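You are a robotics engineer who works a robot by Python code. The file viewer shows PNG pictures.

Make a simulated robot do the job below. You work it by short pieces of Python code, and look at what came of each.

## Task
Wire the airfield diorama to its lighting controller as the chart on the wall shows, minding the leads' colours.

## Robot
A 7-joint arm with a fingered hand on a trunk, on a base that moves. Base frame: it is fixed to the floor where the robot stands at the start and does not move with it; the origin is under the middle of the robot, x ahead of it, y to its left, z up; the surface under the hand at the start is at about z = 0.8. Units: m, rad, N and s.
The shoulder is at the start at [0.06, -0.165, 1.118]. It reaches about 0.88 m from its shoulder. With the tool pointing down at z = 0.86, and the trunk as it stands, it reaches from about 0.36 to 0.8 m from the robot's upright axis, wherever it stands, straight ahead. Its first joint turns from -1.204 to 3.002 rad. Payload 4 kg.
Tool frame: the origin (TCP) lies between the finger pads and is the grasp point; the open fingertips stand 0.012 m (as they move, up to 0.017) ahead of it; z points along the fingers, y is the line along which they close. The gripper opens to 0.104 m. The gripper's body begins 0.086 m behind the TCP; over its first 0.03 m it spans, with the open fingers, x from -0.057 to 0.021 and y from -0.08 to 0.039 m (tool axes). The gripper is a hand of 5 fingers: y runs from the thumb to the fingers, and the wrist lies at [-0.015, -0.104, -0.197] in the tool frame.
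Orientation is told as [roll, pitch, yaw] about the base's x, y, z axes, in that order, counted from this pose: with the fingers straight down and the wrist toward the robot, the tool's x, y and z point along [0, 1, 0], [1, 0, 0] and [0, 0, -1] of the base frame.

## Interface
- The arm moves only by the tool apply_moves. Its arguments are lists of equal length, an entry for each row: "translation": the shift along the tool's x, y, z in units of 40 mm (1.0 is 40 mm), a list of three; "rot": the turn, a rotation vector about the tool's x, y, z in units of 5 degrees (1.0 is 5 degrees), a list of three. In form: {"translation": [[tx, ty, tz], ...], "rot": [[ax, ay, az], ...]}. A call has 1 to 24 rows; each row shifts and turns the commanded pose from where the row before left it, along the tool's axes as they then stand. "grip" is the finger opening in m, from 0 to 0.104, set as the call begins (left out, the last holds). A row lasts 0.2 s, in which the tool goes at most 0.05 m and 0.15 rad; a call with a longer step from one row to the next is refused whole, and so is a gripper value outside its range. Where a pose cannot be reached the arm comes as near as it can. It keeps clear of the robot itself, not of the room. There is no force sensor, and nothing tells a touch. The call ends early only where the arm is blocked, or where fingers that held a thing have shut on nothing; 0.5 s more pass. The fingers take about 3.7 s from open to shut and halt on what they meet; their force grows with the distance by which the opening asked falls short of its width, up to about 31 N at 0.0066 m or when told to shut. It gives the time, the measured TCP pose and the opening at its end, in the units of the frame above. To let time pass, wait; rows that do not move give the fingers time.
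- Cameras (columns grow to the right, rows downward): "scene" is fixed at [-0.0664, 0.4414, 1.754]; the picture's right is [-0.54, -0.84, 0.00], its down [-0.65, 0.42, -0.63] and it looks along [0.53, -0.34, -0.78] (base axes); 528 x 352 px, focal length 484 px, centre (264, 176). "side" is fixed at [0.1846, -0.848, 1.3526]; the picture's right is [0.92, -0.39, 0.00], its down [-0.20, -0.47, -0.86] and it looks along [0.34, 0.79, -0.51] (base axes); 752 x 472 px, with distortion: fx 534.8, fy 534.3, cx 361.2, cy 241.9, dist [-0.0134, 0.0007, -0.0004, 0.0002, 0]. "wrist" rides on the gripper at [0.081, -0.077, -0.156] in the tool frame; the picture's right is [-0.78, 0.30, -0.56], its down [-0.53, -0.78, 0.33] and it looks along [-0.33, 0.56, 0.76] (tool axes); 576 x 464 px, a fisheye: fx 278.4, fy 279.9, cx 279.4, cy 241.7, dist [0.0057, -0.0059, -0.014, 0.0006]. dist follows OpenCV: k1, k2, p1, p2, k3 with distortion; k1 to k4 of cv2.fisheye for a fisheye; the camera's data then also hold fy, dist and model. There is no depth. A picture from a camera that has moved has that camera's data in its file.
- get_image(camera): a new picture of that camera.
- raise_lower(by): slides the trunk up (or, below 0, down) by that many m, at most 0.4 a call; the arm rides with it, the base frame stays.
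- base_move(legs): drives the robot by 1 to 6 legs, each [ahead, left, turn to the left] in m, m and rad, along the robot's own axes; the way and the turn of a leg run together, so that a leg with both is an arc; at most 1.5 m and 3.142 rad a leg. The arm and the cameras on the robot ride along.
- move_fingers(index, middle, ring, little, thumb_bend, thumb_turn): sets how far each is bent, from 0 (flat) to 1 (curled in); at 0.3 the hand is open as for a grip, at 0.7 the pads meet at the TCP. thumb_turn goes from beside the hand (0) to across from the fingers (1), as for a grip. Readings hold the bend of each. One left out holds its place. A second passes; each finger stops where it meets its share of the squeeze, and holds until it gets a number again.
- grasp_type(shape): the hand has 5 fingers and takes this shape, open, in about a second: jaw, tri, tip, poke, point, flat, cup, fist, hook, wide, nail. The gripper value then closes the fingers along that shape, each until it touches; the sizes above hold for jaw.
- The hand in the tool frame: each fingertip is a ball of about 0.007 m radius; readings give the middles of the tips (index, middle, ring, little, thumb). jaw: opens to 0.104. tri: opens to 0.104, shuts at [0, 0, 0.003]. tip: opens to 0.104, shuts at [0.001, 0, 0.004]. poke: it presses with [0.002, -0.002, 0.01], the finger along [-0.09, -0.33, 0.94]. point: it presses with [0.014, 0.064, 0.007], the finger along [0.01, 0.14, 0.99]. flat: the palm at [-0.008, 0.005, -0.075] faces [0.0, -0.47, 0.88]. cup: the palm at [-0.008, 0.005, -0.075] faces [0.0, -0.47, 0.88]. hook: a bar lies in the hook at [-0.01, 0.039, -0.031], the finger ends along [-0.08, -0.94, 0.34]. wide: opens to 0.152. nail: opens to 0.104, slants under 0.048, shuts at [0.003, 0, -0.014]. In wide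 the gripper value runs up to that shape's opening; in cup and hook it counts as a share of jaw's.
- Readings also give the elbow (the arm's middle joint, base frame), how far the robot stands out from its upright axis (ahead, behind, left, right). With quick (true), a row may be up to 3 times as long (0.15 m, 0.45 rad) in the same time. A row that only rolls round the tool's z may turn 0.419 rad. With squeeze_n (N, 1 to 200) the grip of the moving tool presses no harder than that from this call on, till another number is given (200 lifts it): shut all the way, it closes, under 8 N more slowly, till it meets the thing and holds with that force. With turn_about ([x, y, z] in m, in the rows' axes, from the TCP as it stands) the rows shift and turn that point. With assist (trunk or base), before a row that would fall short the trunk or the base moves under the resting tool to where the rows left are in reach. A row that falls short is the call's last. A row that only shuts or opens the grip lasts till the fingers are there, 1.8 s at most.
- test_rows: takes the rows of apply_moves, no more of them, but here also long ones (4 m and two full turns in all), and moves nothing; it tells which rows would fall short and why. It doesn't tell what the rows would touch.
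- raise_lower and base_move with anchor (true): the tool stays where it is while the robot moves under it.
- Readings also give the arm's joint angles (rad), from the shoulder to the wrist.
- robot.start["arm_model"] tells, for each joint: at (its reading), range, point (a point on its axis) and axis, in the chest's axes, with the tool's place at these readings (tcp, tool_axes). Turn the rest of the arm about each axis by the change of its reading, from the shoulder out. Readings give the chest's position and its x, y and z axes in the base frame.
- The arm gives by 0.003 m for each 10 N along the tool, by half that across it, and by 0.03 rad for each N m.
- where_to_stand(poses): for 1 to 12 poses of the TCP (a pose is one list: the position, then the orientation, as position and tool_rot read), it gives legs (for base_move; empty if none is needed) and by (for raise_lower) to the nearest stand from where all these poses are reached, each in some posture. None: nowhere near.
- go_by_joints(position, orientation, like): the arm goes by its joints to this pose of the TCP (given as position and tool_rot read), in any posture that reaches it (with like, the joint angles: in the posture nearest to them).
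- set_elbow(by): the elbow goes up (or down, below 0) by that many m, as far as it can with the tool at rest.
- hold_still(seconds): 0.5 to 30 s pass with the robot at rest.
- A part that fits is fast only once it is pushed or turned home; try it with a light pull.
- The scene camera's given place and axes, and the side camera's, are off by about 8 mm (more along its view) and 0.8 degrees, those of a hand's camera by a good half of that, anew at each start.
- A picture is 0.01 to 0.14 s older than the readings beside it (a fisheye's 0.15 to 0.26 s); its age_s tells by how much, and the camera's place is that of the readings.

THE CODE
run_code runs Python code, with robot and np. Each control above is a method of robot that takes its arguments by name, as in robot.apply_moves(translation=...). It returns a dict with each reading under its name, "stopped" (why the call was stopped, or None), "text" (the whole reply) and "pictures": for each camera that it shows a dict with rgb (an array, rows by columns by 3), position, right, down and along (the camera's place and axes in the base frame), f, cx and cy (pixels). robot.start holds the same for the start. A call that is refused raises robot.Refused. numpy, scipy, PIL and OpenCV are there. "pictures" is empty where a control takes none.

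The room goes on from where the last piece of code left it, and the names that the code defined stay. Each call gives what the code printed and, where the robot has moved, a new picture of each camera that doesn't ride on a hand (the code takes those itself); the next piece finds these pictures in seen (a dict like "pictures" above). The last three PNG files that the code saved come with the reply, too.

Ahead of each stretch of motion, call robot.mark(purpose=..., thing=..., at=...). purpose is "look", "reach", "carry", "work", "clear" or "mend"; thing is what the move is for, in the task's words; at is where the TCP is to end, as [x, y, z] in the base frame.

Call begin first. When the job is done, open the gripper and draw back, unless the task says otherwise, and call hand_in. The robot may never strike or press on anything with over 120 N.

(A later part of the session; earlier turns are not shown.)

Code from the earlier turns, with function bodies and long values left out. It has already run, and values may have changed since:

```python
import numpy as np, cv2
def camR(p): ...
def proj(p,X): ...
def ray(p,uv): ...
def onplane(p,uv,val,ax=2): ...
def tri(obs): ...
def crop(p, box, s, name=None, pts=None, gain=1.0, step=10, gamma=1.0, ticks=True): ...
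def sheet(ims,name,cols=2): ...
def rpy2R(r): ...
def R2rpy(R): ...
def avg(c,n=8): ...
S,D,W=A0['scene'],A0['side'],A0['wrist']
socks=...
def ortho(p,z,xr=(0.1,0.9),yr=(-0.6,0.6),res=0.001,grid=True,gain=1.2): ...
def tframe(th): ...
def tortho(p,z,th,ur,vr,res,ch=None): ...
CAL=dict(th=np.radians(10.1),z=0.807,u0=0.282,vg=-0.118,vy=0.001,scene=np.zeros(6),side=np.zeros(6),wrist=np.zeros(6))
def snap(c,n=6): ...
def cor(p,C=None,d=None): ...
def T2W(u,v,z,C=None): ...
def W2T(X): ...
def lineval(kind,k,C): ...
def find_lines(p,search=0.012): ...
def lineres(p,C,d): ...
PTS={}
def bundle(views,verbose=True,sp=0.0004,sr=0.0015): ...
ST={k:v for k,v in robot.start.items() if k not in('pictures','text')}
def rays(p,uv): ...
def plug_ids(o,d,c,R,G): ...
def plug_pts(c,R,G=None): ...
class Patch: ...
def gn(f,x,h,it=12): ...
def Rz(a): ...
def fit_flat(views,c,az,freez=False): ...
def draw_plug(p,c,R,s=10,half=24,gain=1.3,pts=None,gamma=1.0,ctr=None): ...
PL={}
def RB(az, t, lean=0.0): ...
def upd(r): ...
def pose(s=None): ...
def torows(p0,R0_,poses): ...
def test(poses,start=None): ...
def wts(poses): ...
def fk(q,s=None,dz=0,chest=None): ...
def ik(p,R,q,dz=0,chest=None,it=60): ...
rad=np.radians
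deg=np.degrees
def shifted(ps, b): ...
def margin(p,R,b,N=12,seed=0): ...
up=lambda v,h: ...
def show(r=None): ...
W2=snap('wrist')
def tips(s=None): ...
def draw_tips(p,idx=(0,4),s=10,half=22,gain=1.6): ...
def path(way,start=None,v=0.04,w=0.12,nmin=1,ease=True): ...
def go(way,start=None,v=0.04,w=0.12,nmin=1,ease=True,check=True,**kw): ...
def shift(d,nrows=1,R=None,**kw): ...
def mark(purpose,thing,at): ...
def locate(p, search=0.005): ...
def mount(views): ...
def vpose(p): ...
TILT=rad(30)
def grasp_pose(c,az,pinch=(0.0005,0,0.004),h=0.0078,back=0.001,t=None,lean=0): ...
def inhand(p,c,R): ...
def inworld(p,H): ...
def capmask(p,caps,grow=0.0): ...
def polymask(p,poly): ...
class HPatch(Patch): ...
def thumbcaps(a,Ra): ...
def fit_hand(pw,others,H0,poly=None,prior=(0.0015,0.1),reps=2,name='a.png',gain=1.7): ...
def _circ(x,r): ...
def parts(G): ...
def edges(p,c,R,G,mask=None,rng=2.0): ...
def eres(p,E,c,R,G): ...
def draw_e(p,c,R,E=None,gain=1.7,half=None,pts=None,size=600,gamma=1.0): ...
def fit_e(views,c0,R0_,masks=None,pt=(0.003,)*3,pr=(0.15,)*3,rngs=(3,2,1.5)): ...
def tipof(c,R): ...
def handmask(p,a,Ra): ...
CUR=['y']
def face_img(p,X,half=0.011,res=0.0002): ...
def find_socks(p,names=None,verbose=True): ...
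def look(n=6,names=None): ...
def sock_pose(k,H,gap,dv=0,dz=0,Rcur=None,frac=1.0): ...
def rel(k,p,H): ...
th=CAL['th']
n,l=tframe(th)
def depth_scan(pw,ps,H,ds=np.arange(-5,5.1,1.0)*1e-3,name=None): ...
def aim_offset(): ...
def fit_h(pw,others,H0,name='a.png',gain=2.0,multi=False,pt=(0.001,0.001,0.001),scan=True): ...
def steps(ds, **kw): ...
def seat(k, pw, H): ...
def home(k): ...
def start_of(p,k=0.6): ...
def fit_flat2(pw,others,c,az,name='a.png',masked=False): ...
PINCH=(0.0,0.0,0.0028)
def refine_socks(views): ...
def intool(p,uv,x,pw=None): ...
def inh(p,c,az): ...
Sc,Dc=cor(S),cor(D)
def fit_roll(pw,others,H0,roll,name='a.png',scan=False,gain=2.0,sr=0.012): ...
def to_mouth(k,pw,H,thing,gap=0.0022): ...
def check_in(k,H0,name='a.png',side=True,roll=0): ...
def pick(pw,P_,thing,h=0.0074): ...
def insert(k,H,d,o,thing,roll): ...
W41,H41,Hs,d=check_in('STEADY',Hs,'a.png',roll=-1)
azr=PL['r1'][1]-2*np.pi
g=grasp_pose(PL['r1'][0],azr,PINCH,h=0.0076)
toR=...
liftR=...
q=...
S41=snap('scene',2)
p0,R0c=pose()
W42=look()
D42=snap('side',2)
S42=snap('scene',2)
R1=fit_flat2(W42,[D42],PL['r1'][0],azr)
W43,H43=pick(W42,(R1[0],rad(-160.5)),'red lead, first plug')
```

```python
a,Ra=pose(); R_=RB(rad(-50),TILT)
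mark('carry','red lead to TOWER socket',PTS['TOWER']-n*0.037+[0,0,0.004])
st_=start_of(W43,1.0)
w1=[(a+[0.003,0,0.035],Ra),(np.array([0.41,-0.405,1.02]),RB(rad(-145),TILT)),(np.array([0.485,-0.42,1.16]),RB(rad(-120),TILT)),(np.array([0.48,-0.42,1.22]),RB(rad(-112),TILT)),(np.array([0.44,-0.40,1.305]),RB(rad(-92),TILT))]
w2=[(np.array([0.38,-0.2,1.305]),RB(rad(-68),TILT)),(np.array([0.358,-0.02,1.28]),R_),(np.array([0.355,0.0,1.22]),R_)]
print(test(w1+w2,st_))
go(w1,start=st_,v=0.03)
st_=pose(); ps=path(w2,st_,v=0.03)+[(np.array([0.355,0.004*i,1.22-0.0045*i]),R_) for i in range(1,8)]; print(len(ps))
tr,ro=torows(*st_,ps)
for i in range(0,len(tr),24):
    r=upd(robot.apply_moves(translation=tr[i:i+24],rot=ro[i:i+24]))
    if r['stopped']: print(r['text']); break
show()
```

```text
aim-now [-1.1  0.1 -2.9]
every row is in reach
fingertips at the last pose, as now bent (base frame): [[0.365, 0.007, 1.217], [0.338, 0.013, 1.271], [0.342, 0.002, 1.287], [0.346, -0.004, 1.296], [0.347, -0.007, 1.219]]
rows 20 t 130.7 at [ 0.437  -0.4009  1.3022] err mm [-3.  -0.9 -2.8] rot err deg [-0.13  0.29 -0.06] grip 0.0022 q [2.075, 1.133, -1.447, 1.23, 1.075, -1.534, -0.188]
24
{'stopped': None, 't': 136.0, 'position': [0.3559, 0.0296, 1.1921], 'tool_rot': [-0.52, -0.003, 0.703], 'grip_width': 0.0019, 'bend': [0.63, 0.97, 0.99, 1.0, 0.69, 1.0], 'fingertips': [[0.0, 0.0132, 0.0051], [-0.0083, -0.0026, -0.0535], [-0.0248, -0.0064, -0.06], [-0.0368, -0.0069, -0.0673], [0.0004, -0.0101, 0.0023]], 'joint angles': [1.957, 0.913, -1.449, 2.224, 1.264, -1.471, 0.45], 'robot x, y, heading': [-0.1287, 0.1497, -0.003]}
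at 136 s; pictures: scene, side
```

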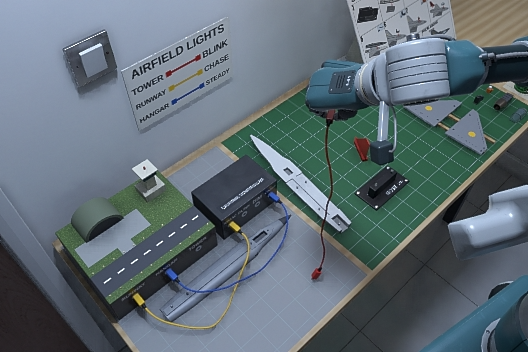

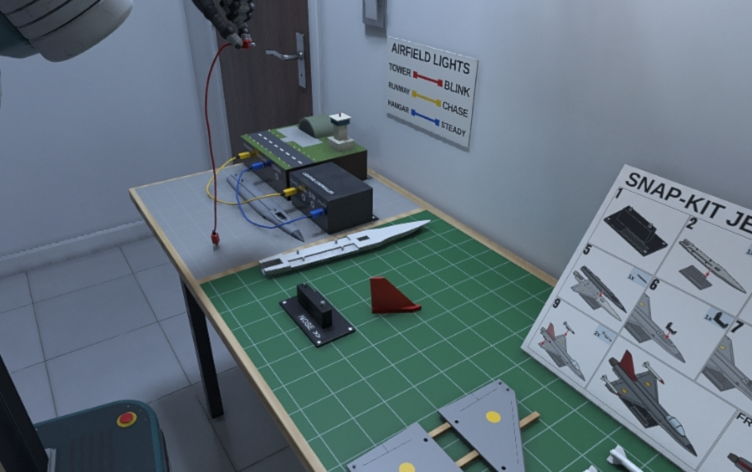

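```python
D44=snap('side',1); S44=snap('scene',1); W44=look(3)
sheet([crop(S44,(297,253,337,293),18,step=5,gain=1.3),crop(D44,(195,218,235,258),18,step=5,gain=1.3)],'a.png')
H44=fit_roll(W44,[D44],H43,-1,'b.png',scan=True)
print(tri([(Sc,(313,278)),(Dc,(216,247))]),tri([(Sc,(320.5,268)),(Dc,(215.3,230))]),tri([(Sc,(322,235)),(Dc,(215,200))]))
```

```text
view: lines 157 med 0.07 d [-0.2 -0.7  0.1  1.1  0.4  1.9]
 tool by view [ 0.3562 -0.0336  1.1926] minus reading mm [ 0.6 -0.5  0.5] mrad [ 0.1 -0.3 -0.4] []
depth scan [535. 467. 408. 352. 313. 312. 346. 392. 448. 514. 588.] best -0.4 mm centre [ 2.65  1.19 -4.06]
in hand (fwd,left,up) mm: centre [ 2.65  1.19 -4.06] tip [24.25  1.1  -3.71] roll,pitch(down),yaw [-1.  -0.9 -0.2] score 50
(array([0.2775, 0.0867, 0.8006]), [0.0016942720121436747, 0.0016942720121436222]) (array([0.2763, 0.0752, 0.8433]), [0.0024919849859836754, 0.002491984985983655]) (array([0.2931, 0.0586, 0.9185]), [0.008934125916347372, 0.00893412591634733])
at 138 s; pictures: a.png, b.png
```

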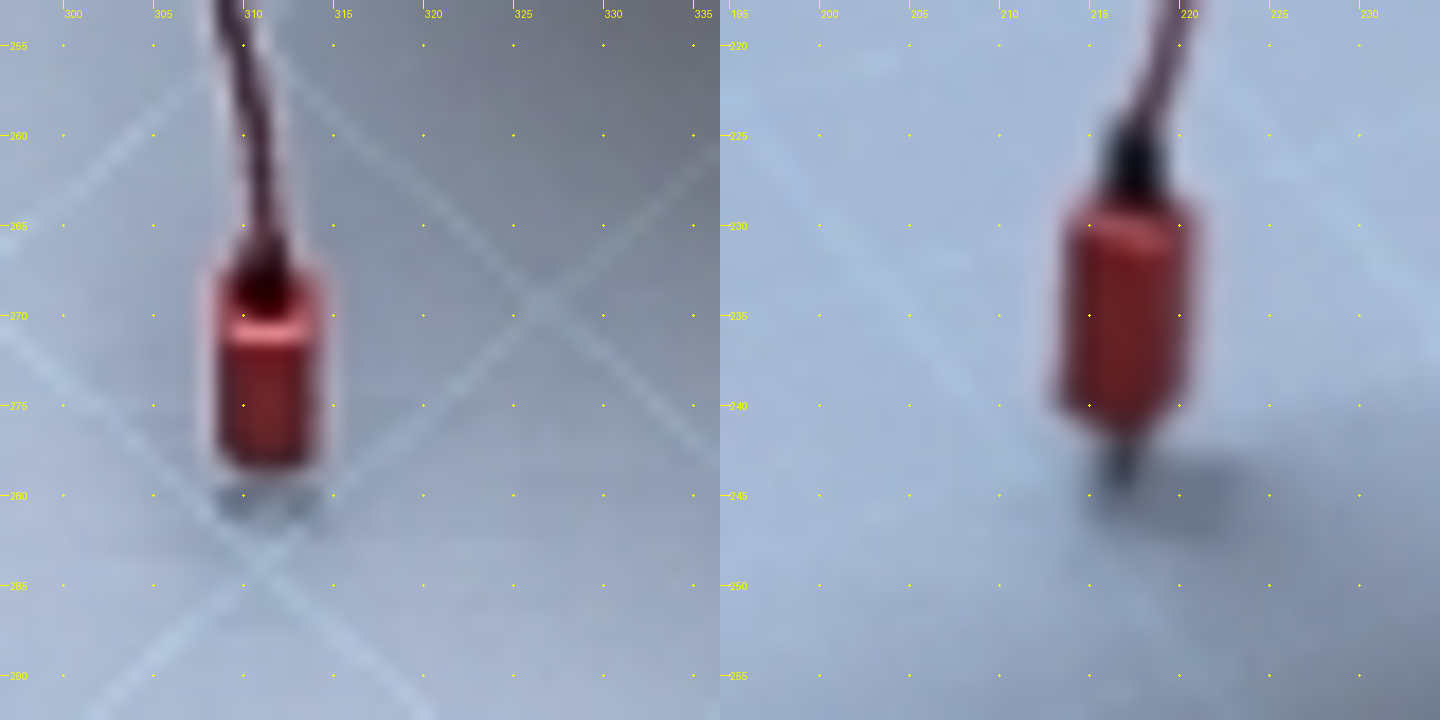

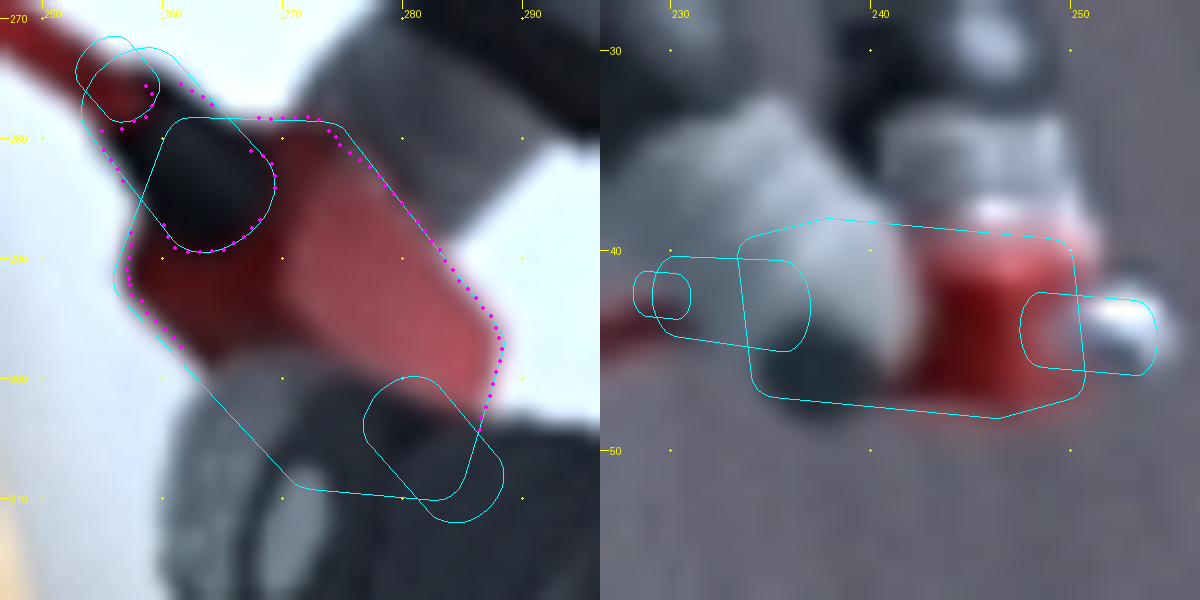

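```python
tg=sock_pose('TOWER',H44,0.013,dz=0.001,frac=0.7)
mark('carry','red lead to TOWER socket',tg[0])
way=[(np.array([0.355,0.12,1.182]),RB(rad(-32),TILT)),(np.array([0.345,0.205,1.10]),RB(rad(-14),TILT)),(np.array([0.37,0.248,0.95]),RB(rad(5),TILT)),(tg[0]-n*0.010+[0,0,0.010],tg[1]),tg]
go(way,start=start_of(W44,1.0),v=0.03,grip=0.0,squeeze_n=13); show()
W45=look(names=list(socks)); D45=snap('side',2); S45=snap('scene',2)
H45=fit_roll(W45,[D45],H44,-1); d=rel('TOWER',W45,H45)
crop(W45,(0,0,576,464),2,'b.png',ticks=False,gain=1.3)
```

```text
aim-now [ 0.4 -0.3  0.9]
rows 18 t 142.0 at [0.4214 0.2627 0.8534] err mm [4.9 2.  1.2] rot err deg [ 0.13 -0.08 -0.07] grip 0.0023 q [1.395, 0.398, -1.892, 1.604, 1.197, -0.398, -0.518]
{'stopped': None, 't': 142.0, 'position': [0.4214, 0.2627, 0.8534], 'tool_rot': [-0.514, -0.002, 1.748], 'grip_width': 0.0023, 'bend': [0.63, 1.0, 1.0, 1.0, 0.68, 1.0], 'fingertips': [[0.0, 0.0132, 0.0051], [-0.0081, -0.0025, -0.0587], [-0.0256, -0.0036, -0.0652], [-0.0371, -0.0051, -0.0706], [0.0005, -0.0091, 0.0031]], 'joint angles': [1.395, 0.398, -1.892, 1.604, 1.197, -0.398, -0.518], 'robot x, y, heading': [-0.1287, 0.1497, -0.003]}
view: lines 18 med 0.06 d [0.3 0.2 0.3 0.9 0.9 1.4]
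 tool by view [0.4605 0.185  0.8533] minus reading mm [-0.4  0.  -0.1] mrad [ 0.4 -1.2  1.5] []
depth scan [168. 152. 135. 116.  98.  84.  77.  85. 105. 129. 152.] best 0.9 mm centre [ 3.53  2.32 -4.53]
in hand (fwd,left,up) mm: centre [ 2.86  1.97 -4.08] tip [24.45  2.23 -4.47] roll,pitch(down),yaw [-0.9  1.   0.7] score 48
tip from socket (in, left, up) mm [-8.02  2.27  1.4 ] yaw 0.9 pitch up -1.5
at 142 s; pictures: scene, side, a.png, b.png
```

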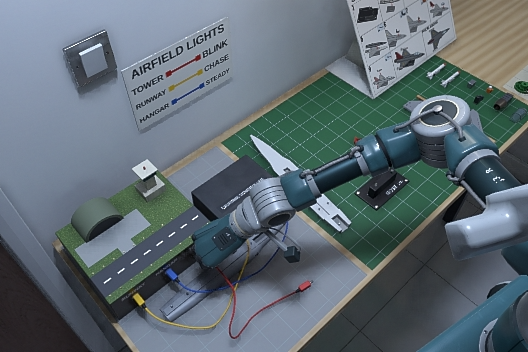

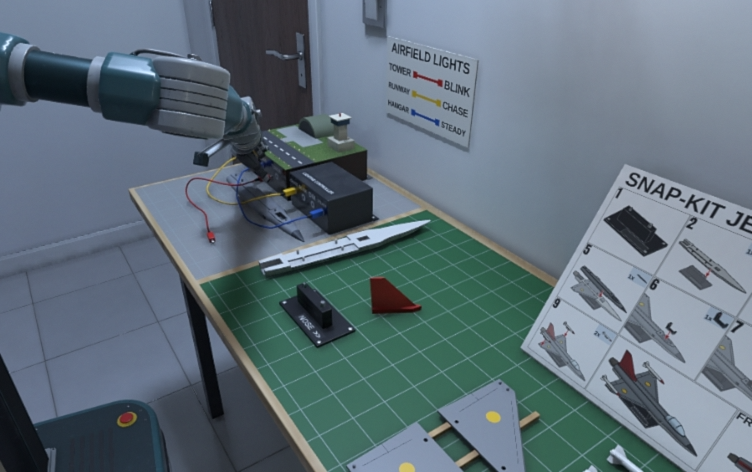

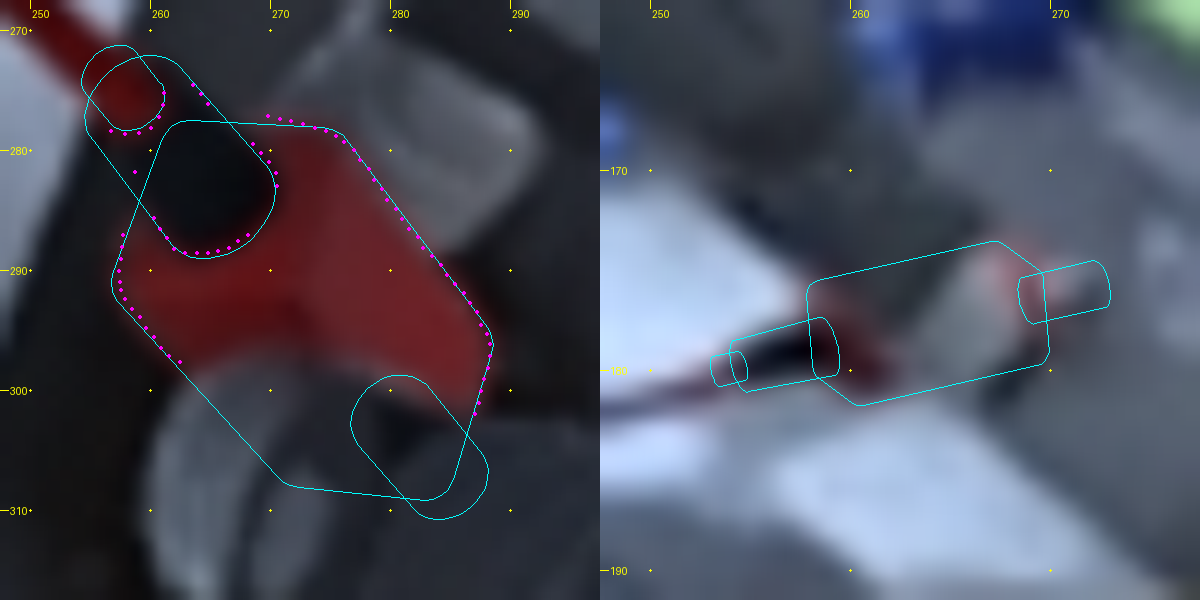

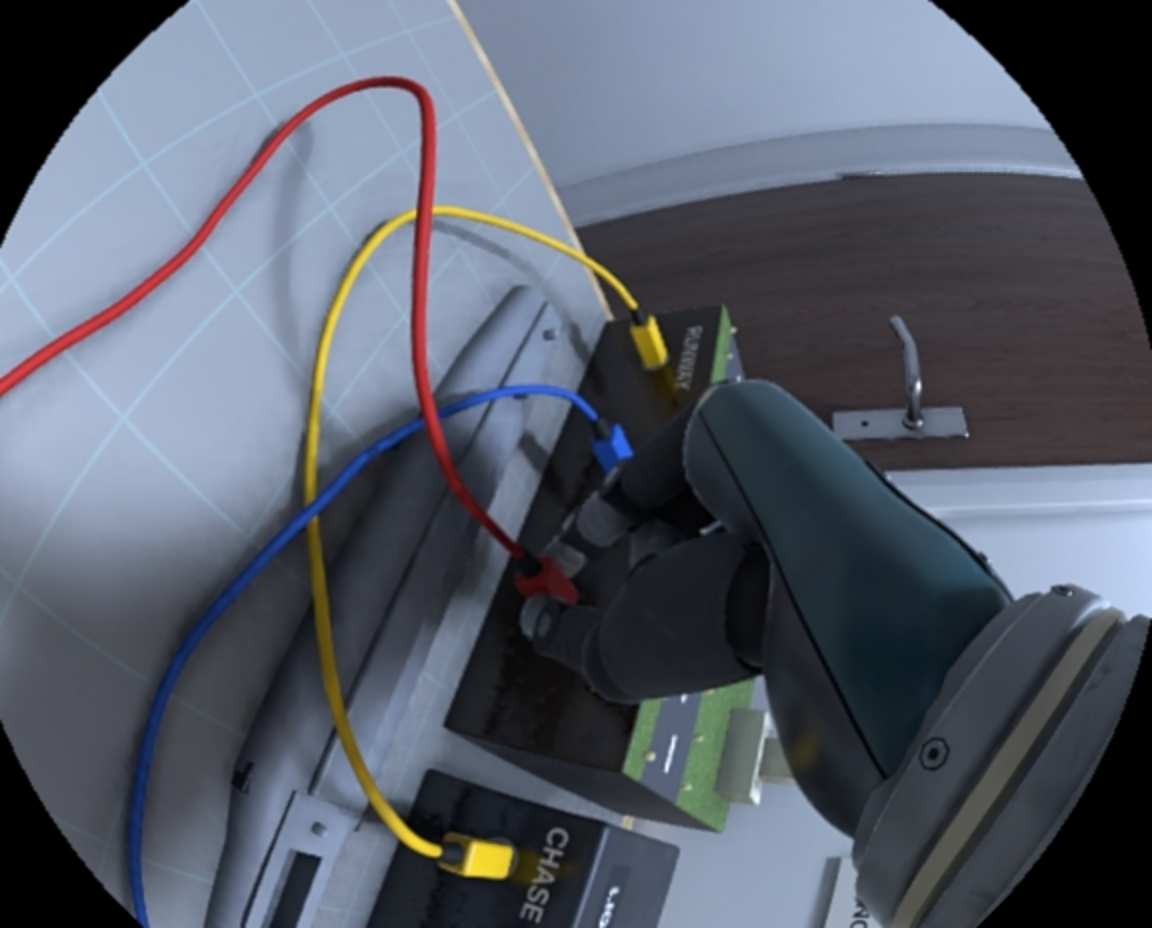

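```python
to_mouth('TOWER',W45,H45,'red lead to TOWER socket',gap=0.0025)
W46=look(names=list(socks)); D46=snap('side',2)
H46=fit_roll(W46,[D46],H45,-1,'c.png'); d=rel('TOWER',W46,H46); o=W2T(aim_offset()).mean(0)*1000; print('aim-now',o)
res=insert('TOWER',H46,d,o,'red plug into TOWER socket',-1)
```

```text
aim-now [-4.  -0.3 -1.6]
rows 4 t 143.0 at [0.4253 0.2618 0.8525] err mm [-1.3  0.1  1.2] rot err deg [-0.26  0.05  0.04] grip 0.0023 q [1.377, 0.401, -1.874, 1.602, 1.122, -0.403, -0.473]
view: lines 14 med 0.03 d [ 0.2 -0.9 -0.1 -1.1  0.3 -0.3]
 tool by view [0.4651 0.1828 0.8524] minus reading mm [ 0.6 -0.6 -0.1] mrad [-1.2  2.1 -0.1] []
depth scan [161. 146. 129. 113.  96.  83.  78.  83.  95. 109. 126.] best 1.0 mm centre [ 3.83  2.53 -4.78]
in hand (fwd,left,up) mm: centre [ 3.05  2.13 -4.26] tip [24.64  2.36 -4.59] roll,pitch(down),yaw [-1.   0.9  0.6] score 52
tip from socket (in, left, up) mm [-3.06 -0.2   0.87] yaw -0.1 pitch up -0.1
aim-now [ 0.4198 -0.3957 -1.6897]
asked [ 8.1518  0.2214 -0.4647] moved [ 7.1  0.3 -0.3] rot [-0.538, 0.002, 1.737] grip 0.003 tips [0.0014, 0.0121, 0.0052] [0.0001, -0.0087, 0.0027] None aim-now [ 1.1 -0.9 -1.8]
view: lines 11 med 0.03 d [-0.  -0.7  0.4 -1.6  0.6  1.7]
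 tool by view [0.4718 0.1837 0.8521] minus reading mm [ 0.2 -0.  -0.1] mrad [-0.2  1.5 -0.2] []
in hand (fwd,left,up) mm: centre [ 2.78  2.4  -4.96] tip [24.37  1.65 -5.25] roll,pitch(down),yaw [-0.8  0.8 -2. ] score 54
tip from socket (in, left, up) mm [ 3.38 -0.   -0.12] yaw -2.5 pitch up -0.0
if on the axis: gap of body to face 6.0 mm, off axis [0.14 0.11] depth change -0.5
turn 2.5821610802081665
asked [12.  -2.3 -0.8] moved [ 8.2 -0.9 -1. ] rot [-0.535, 0.0, 1.742] grip 0.0033 tips [0.0038, 0.0121, 0.0058] [0.0016, -0.0089, 0.0027] None aim-now [ 4.9 -2.  -1.7]
view: lines 10 med 0.02 d [-0.4  0.6  0.1 -0.8  2.2 -0.4]
 tool by view [0.4798 0.1826 0.8509] minus reading mm [ 0.1 -0.1 -0.3] mrad [ 0.5  1.8 -2.4] []
in hand (fwd,left,up) mm: centre [ 2.02  2.58 -5.82] tip [23.6   2.65 -4.87] roll,pitch(down),yaw [-0.4 -2.5  0.2] score 47
tip from socket (in, left, up) mm [10.59  0.03 -0.98] yaw -0.2 pitch up 3.1
if on the axis: gap of body to face -0.1 mm, off axis [-0.62 -0.48] depth change -1.8
at 146 s; pictures: scene, side, c.png, a.png, b.png
```

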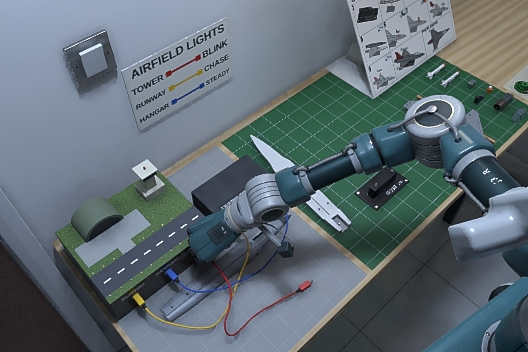

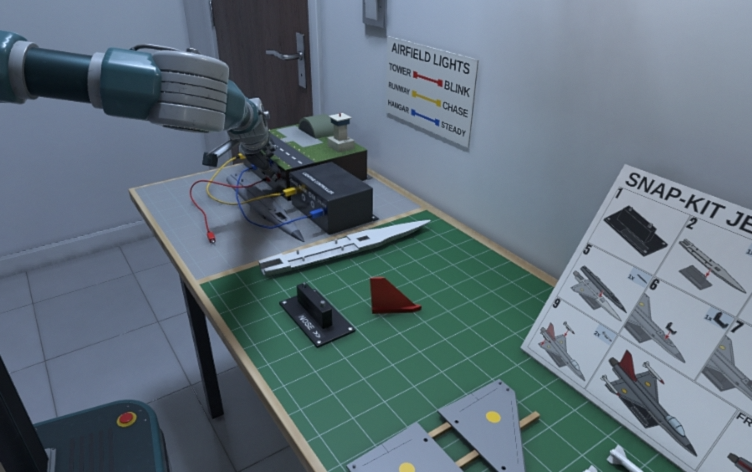

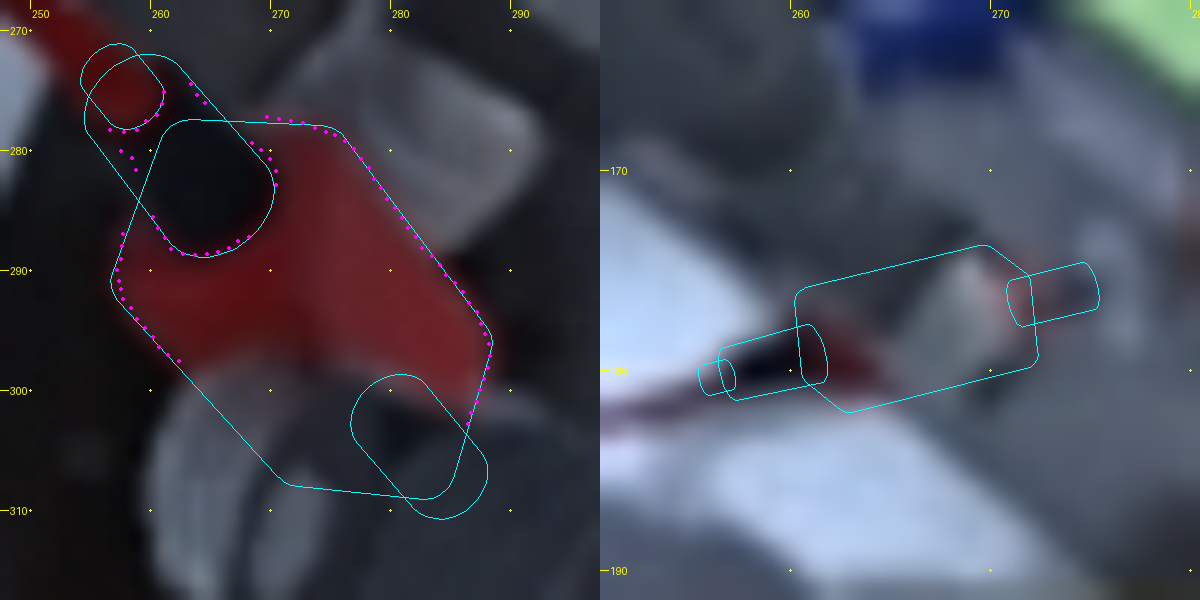

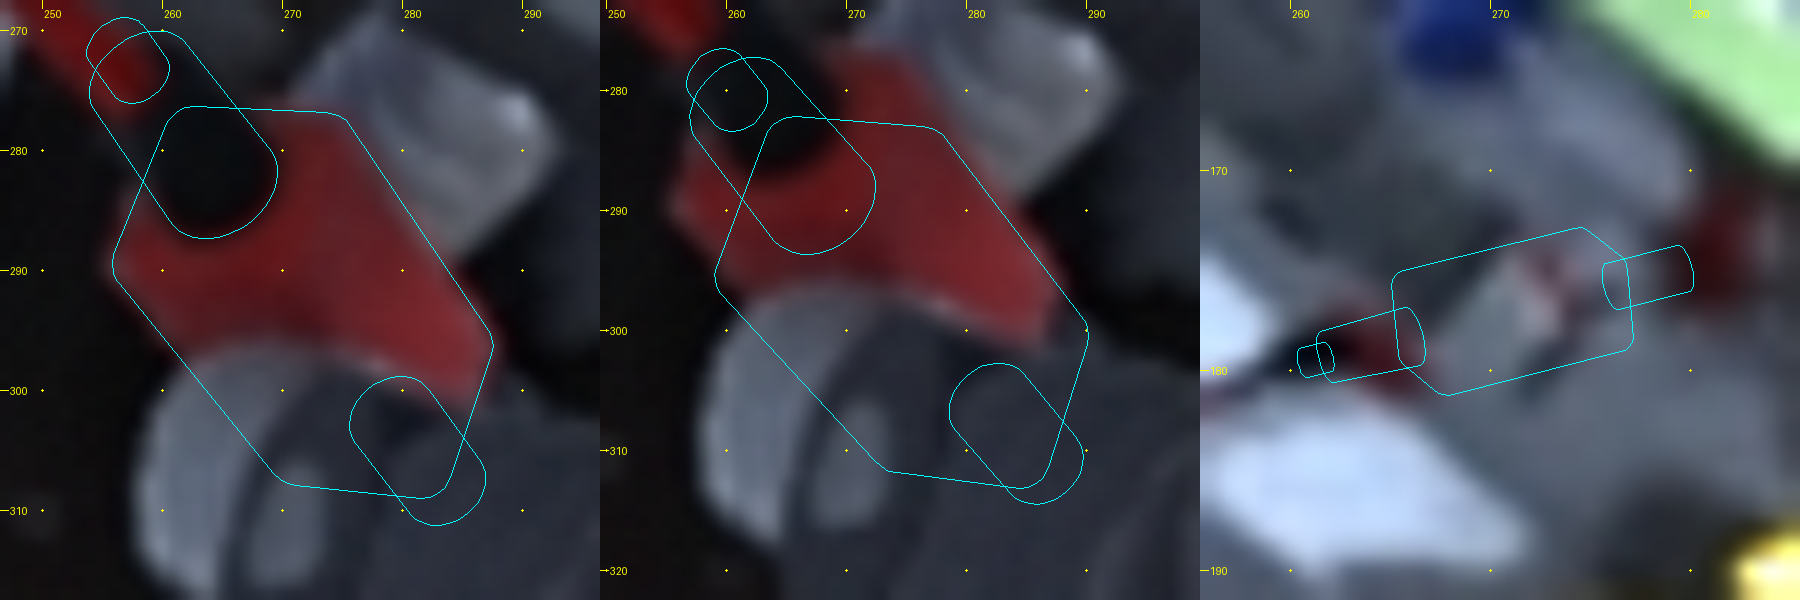

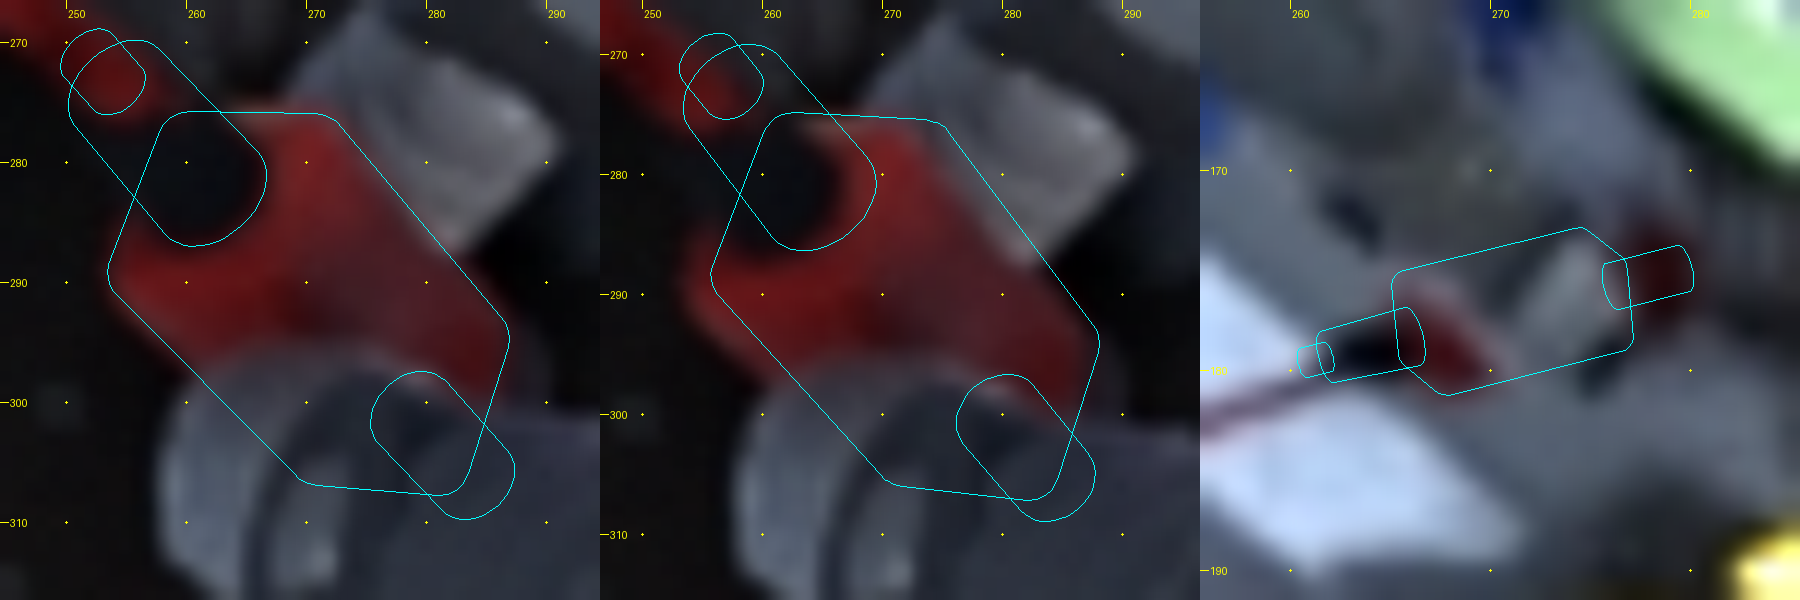

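```python
mark('work','light pull on red plug in TOWER',pose()[0]-n*0.003)
steps([(-3,1.0,0.8),(-3,0.9,0.7),(-2,0.5,0.3),(-1.4,0.2,0),(-1.0,0,0)])
W49,H49,Hs,d=check_in('TOWER',res[2],'a.png',roll=-1)
S49=snap('scene',2); D49=snap('side',2)
X=tri([(cor(S49),(304.5,286)),(cor(D49),(211,236.5))])[0]; print(X); X[2]=CAL['z']+0.006
R2=fit_flat([S49,D49],X,rad(-85)); print(R2[0],W2T(R2[0]),deg(R2[1]))
sheet([draw_e(p,R2[0],Rz(R2[1]),gain=1.3,half=15) for p in(S49,D49)],'b.png',2)
g=grasp_pose(R2[0],R2[1],PINCH,h=0.0076); p0,R0c=pose()
toR2=[(p0-n*0.006+[0,0,0.035],R0c),(np.array([0.34,0.16,0.90]),RB(rad(-45),TILT)),up(g,0.025)]
print(test(toR2+[g,up(g,0.05),(PTS['BLINK']-n*0.04,RB(th,TILT))]))
print('camera at grasp',g[0]+g[1]@np.array([0.081,-0.077,-0.156]),'cable hump',tri([(Sc,(226,331)),(Dc,(192,180))]))
q=ST['joint angles']
for p_,R_ in path(toR2+[g],v=0.08,w=0.3):
    q,e,J=ik(p_,R_,q); print(p_.round(2),q.round(2),round(e,3),J[3].round(2))
```

```text
asked [-10.4   2.6   1.8] moved [-1.4 -0.1 -0.4] rot [-0.541, 0.002, 1.733] grip 0.0041 tips [0.004, 0.0128, 0.0046] [0.0, -0.0091, 0.0034] None aim-now [-3.1  0.6  0.9]
view: lines 10 med 0.03 d [ 0.4 -0.1 -0.3 -0.5 -0.  -2.4]
 tool by view [0.4759 0.1828 0.8518] minus reading mm [-2.4  0.2  1. ] mrad [-2.4  1.9  1. ] []
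in hand (fwd,left,up) mm: centre [ 1.37  1.99 -3.85] tip [22.96  1.43 -3.42] roll,pitch(down),yaw [-0.4 -1.1 -1.5] score 23
tip from socket (in, left, up) mm [ 6.03 -1.15  1.49] yaw -2.2 pitch up 2.0
if on the axis: gap of body to face 0.9 mm, off axis [0.05 0.04] depth change 2.6
[0.2718 0.1158 0.8089]
[0.2719 0.1155 0.8084] [0.288  0.0662 0.8084] -86.51136602203403
every row is in reach
fingertips at the last pose, as now bent (base frame): [[0.433, 0.145, 0.843], [0.412, 0.127, 0.903], [0.423, 0.126, 0.916], [0.431, 0.127, 0.927], [0.437, 0.124, 0.845]]
camera at grasp [0.1859 0.2611 0.9071] cable hump (array([0.266 , 0.3099, 0.8509]), [0.004190038699696179, 0.004190038699696136])
[0.43 0.26 0.89] [ 1.45  0.4  -1.88  1.62  1.2  -0.43 -0.49] 0.0 [ 0.25 -0.13  1.17]
[0.41 0.24 0.89] [ 1.33  0.47 -1.73  1.81  0.7  -0.72  0.07] 0.0 [ 0.24 -0.15  1.14]
[0.38 0.21 0.9 ] [ 1.24  0.53 -1.65  1.99  0.47 -1.03  0.38] 0.0 [ 0.22 -0.17  1.12]
[0.35 0.17 0.9 ] [ 1.17  0.55 -1.62  2.13  0.34 -1.33  0.63] 0.0 [ 0.21 -0.18  1.1 ]
[0.32 0.15 0.9 ] [ 1.1   0.5  -1.61  2.19  0.27 -1.64  0.84] 0.0 [ 0.21 -0.16  1.08]
[0.29 0.13 0.88] [ 1.    0.45 -1.62  2.19  0.2  -1.9   1.04] 0.0 [ 0.2  -0.15  1.05]
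[0.27 0.12 0.84] [ 1.11  0.35 -1.82  2.08  0.37 -1.99  1.46] 0.0 [ 0.22 -0.12  1.07]
[0.27 0.12 0.81] [ 1.07  0.34 -1.85  2.01  0.33 -1.95  1.49] 0.0 [ 0.22 -0.11  1.06]
at 148 s; pictures: scene, side, a.png, b.png
```

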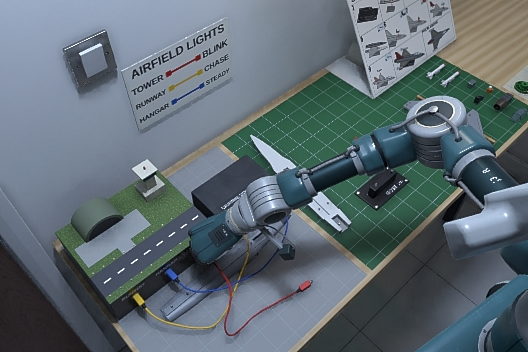

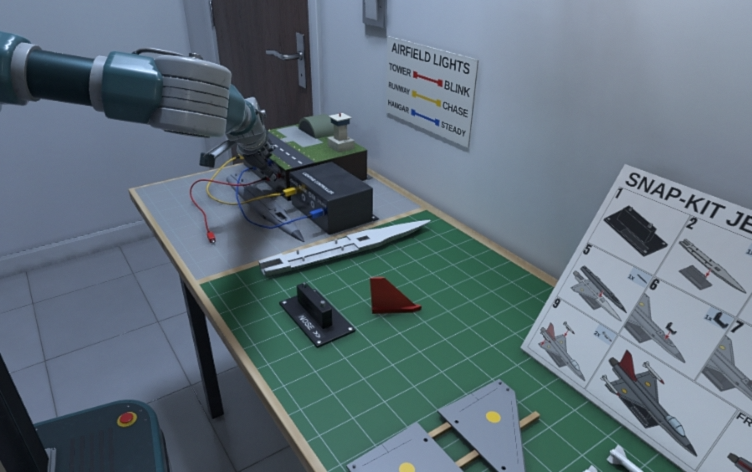

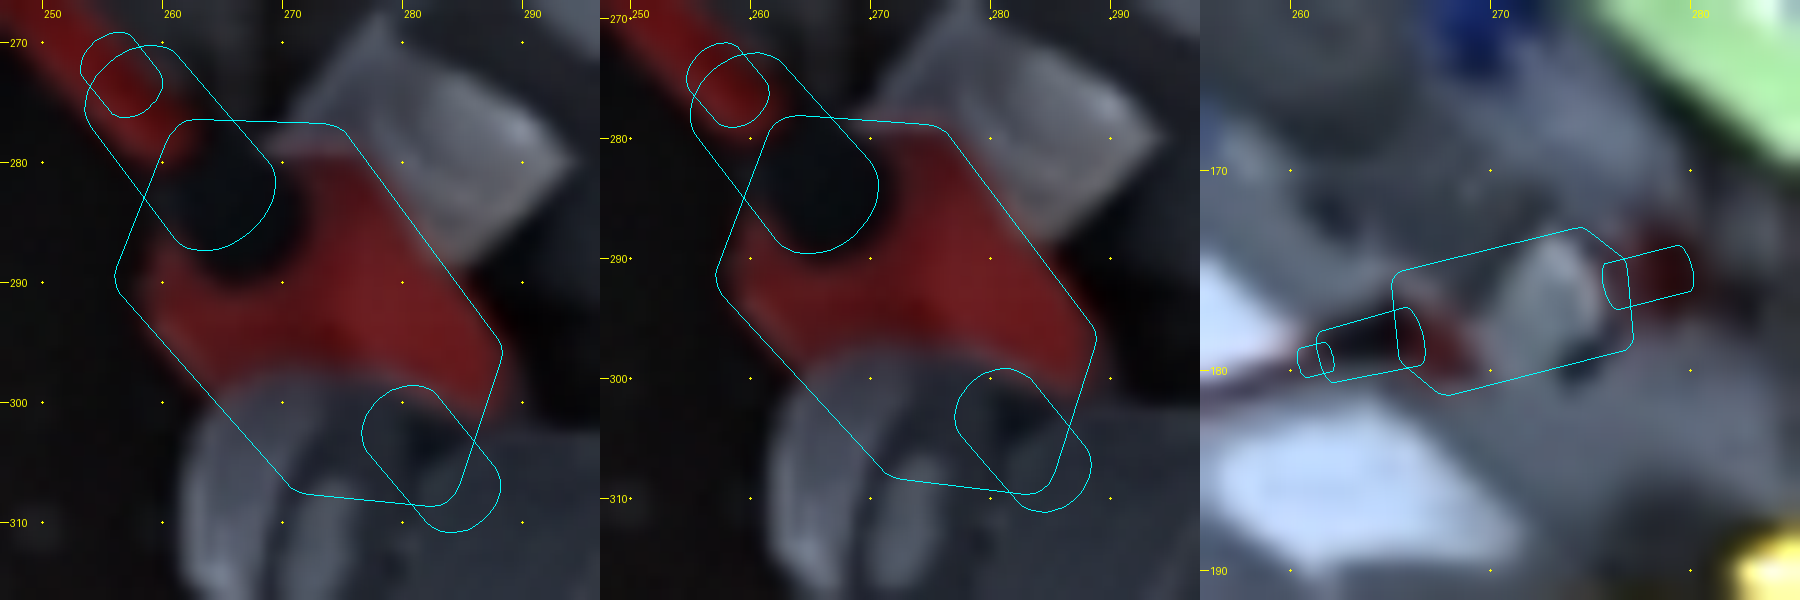

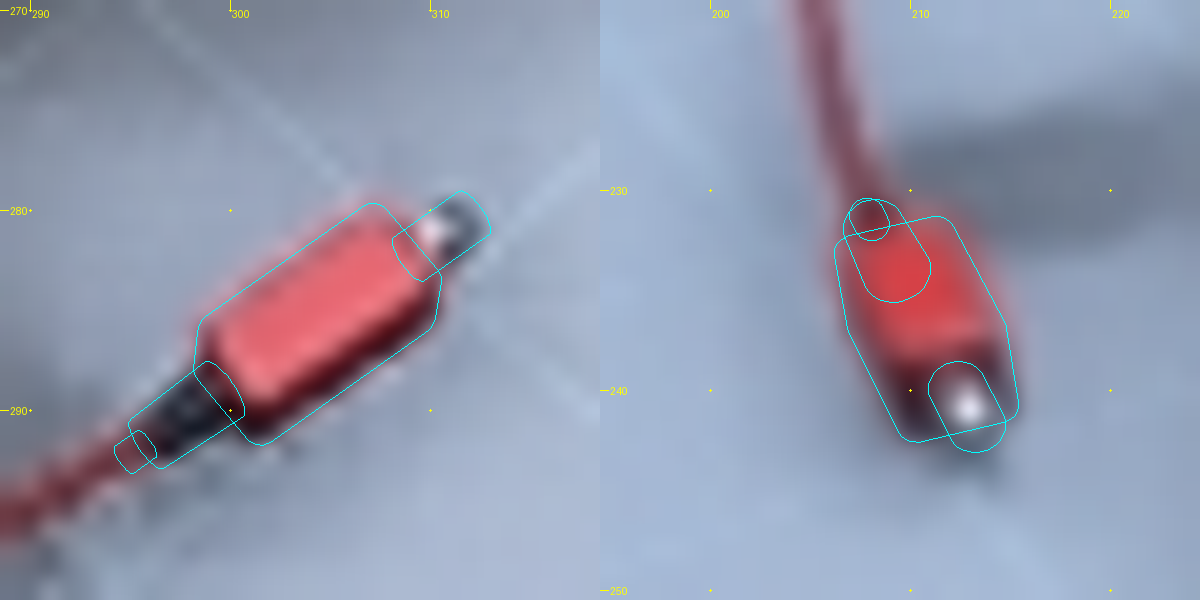

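```python
Hq=fit_roll(W49,[],inhand(W49,*home('TOWER')),-1,None); seat('TOWER',W49,Hq)
mark('clear','red plug in TOWER',pose()[0]-n*0.006+[0,0,0.035])
steps([(0,0,0)],grip=0.024)
TILT=rad(25)
g=grasp_pose(R2[0],R2[1],PINCH,h=0.0076); p0,R0c=pose()
mark('reach','red lead, second plug',g[0])
go([(p0-n*0.006+[0,0,0.035],R0c),(np.array([0.34,0.16,0.895]),RB(rad(-45),rad(27))),up(g,0.025)],v=0.035); show(); print(ST['elbow'])
W50=look(names=list(socks)); D50=snap('side',2)
R2b=fit_flat2(W50,[D50],R2[0],R2[1]); inh(W50,*R2b)
```

```text
in hand (fwd,left,up) mm: centre [ 4.61  2.54 -4.44] tip [26.17  3.38 -5.57] roll,pitch(down),yaw [-1.   3.   2.2] score 41
if on the axis: gap of body to face 0.6 mm, off axis [0.18 0.14] depth change -1.1
asked [0 0 0] moved [-5.   1.4  1.5] rot [-0.538, 0.0, 1.735] grip 0.0238 tips [-0.0002, 0.0197, 0.0036] [-0.0011, -0.02, 0.0022] None aim-now [ 1.1 -0.8 -1.1]
rows 17 t 153.7 at [0.2735 0.12   0.8367] err mm [ 1.7  2.3 -0.9] rot err deg [ 0.03 -0.23 -0.22] grip 0.0231 q [0.866, 0.419, -1.571, 2.105, 0.159, -1.991, 1.267]
{'stopped': None, 't': 153.7, 'position': [0.2735, 0.12, 0.8367], 'tool_rot': [-0.436, -0.004, 0.057], 'grip_width': 0.0231, 'bend': [0.6, 0.93, 0.95, 0.96, 0.61, 1.0], 'fingertips': [[-0.0003, 0.0188, 0.0044], [-0.0097, -0.0037, -0.047], [-0.0247, -0.007, -0.0551], [-0.0357, -0.0083, -0.0618], [-0.0011, -0.02, 0.0022]], 'joint angles': [0.866, 0.419, -1.571, 2.105, 0.159, -1.991, 1.267], 'robot x, y, heading': [-0.1287, 0.1497, -0.003]}
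[0.1753, -0.1379, 1.0119]
view: lines 25 med 0.05 d [-0.2 -0.5  0.5  0.  -1.3 -1. ]
 tool by view [0.2898 0.0687 0.8359] minus reading mm [-0.5 -1.6 -0.8] mrad [-1.1  0.4 -0.7] ['BLINK', 'DIM']
plug [0.2717 0.1159 0.8084] -86.5 score 64
plug in hand (fwd,left,up) [  2.3  -1.8 -27.5] rpy [-0.2  0.   0.3]
at 154 s; pictures: scene, side, a.png
```

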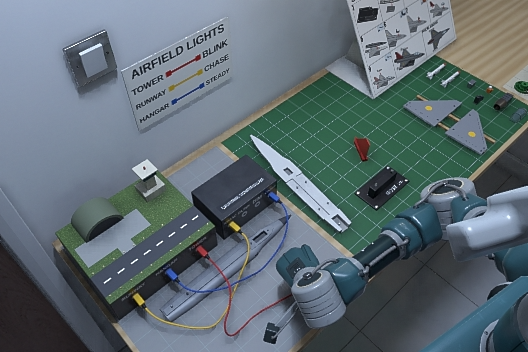

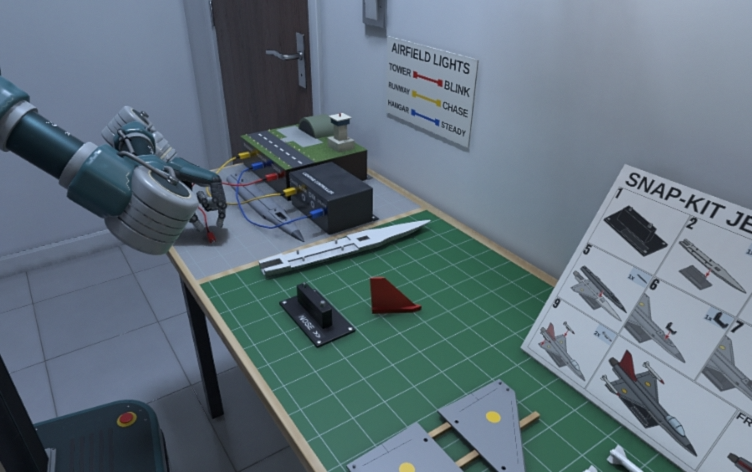

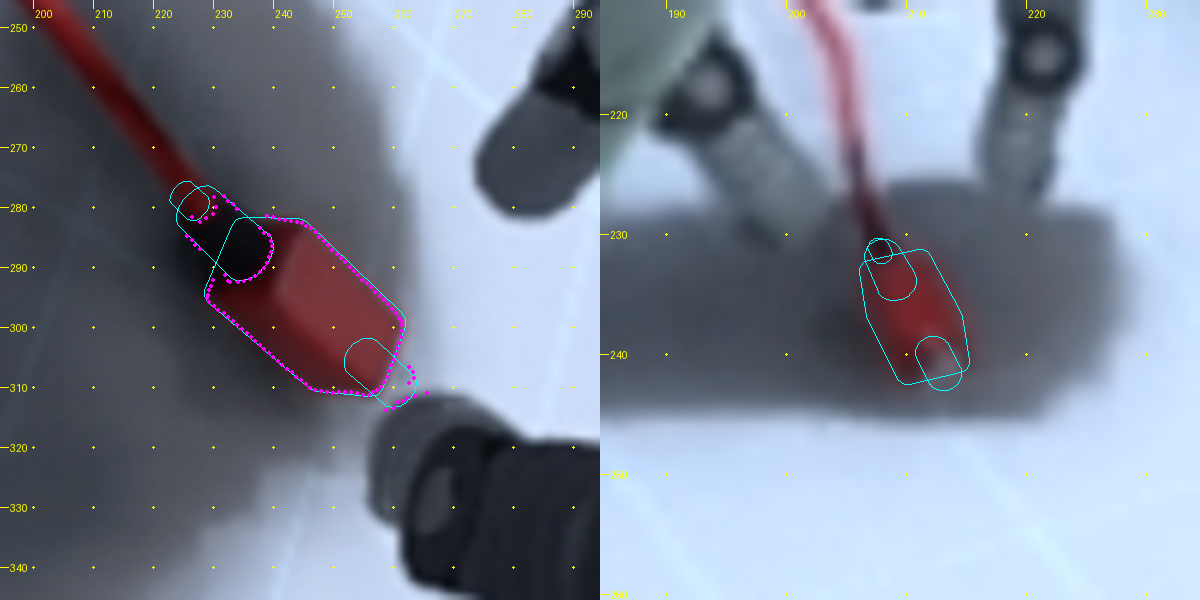

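```python
W51,H51=pick(W50,R2b,'red lead, second plug',h=0.0076)
```

```text
aim-now [-1.1 -2.1 -0.2]
rows 4 t 154.9 at [0.2713 0.1213 0.8143] err mm [-0.3  3.2  1.7] rot err deg [ 0.02 -0.06 -0.1 ] grip 0.0231 q [0.836, 0.417, -1.597, 2.061, 0.12, -1.946, 1.281]
view: lines 20 med 0.03 d [ 1.3  0.6  0.2  0.2 -0.7  0.2]
 tool by view [0.2894 0.0706 0.8148] minus reading mm [ 1.1 -1.4  0.5] mrad [ 1.5 -3.   1.1] ['BLINK', 'DIM']
plug [0.2713 0.116  0.8084] -88.4 score 59
plug in hand (fwd,left,up) [ 4.1 -1.6 -6.3] rpy [-0.2 -0.1 -1.9]
not closed
at 155 s; pictures: scene, side, a.png
```

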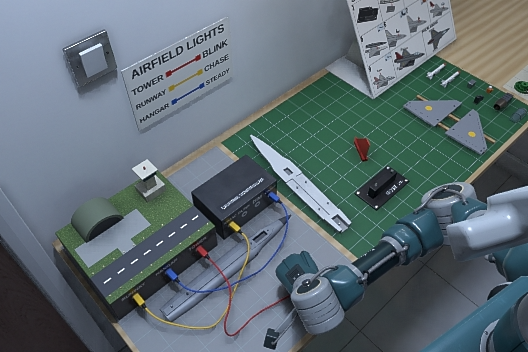

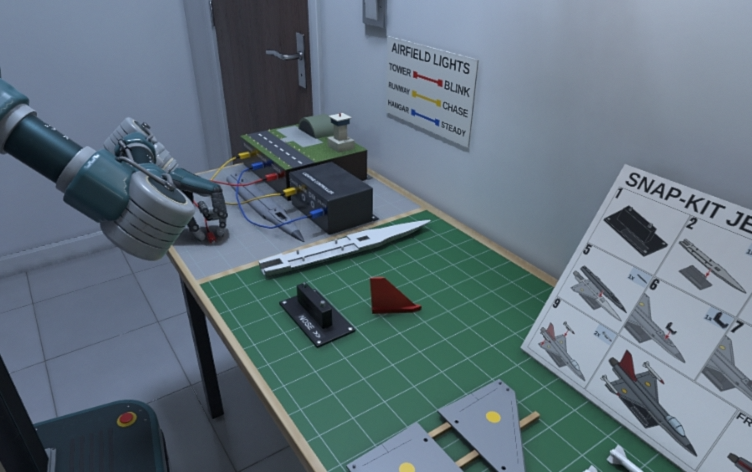

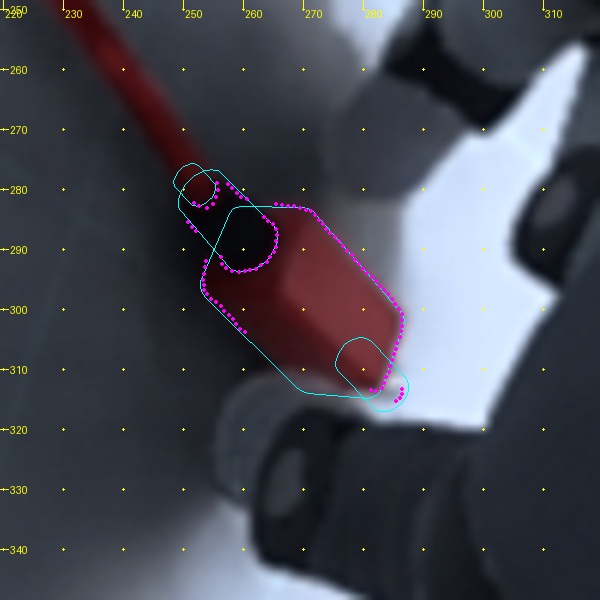

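```python
o=W2T(aim_offset()).mean(0)*1000; print(o)
steps([(-1.0-0.5*o[0],-1.0-0.5*o[1],-2.0-0.5*o[2])])
steps([(0,0,0)],grip=0.0,squeeze_n=7)
W52=look(names=list(socks)); D52=snap('side',2)
H52=fit_roll(W52,[D52],inhand(W52,R2b[0],Rz(R2b[1])),-1.5,'b.png')
```

```text
[-0.163  -1.9851 -1.2519]
asked [-0.9185 -0.0074 -1.374 ] moved [-0.2 -0.7 -3.1] rot [-0.436, -0.003, 0.059] grip 0.0263 tips [0.0008, 0.0184, 0.0029] [-0.0004, -0.019, 0.0028] None aim-now [-0.5 -1.8  0.4]
asked [0 0 0] moved [-1.  -0.7  2.3] rot [-0.436, -0.007, 0.059] grip 0.0077 tips [0.001, 0.0122, 0.0047] [0.0, -0.011, 0.0031] None aim-now [ 0.9 -0.5 -1.7]
view: lines 20 med 0.02 d [ 0.8 -1.5  0.3  0.3 -2.3 -0. ]
 tool by view [0.2891 0.0697 0.813 ] minus reading mm [ 2.  -0.9 -0.5] mrad [ 1.7 -1.   0.5] ['BLINK', 'DIM']
depth scan [256. 238. 223. 190. 167. 147. 117.  81.  72. 106. 142.] best 2.7 mm centre [ 5.49  1.28 -5.24]
in hand (fwd,left,up) mm: centre [ 3.51  0.24 -3.7 ] tip [25.11  0.49 -4.15] roll,pitch(down),yaw [-1.4  1.2  0.7] score 42
at 158 s; pictures: scene, side, b.png
```

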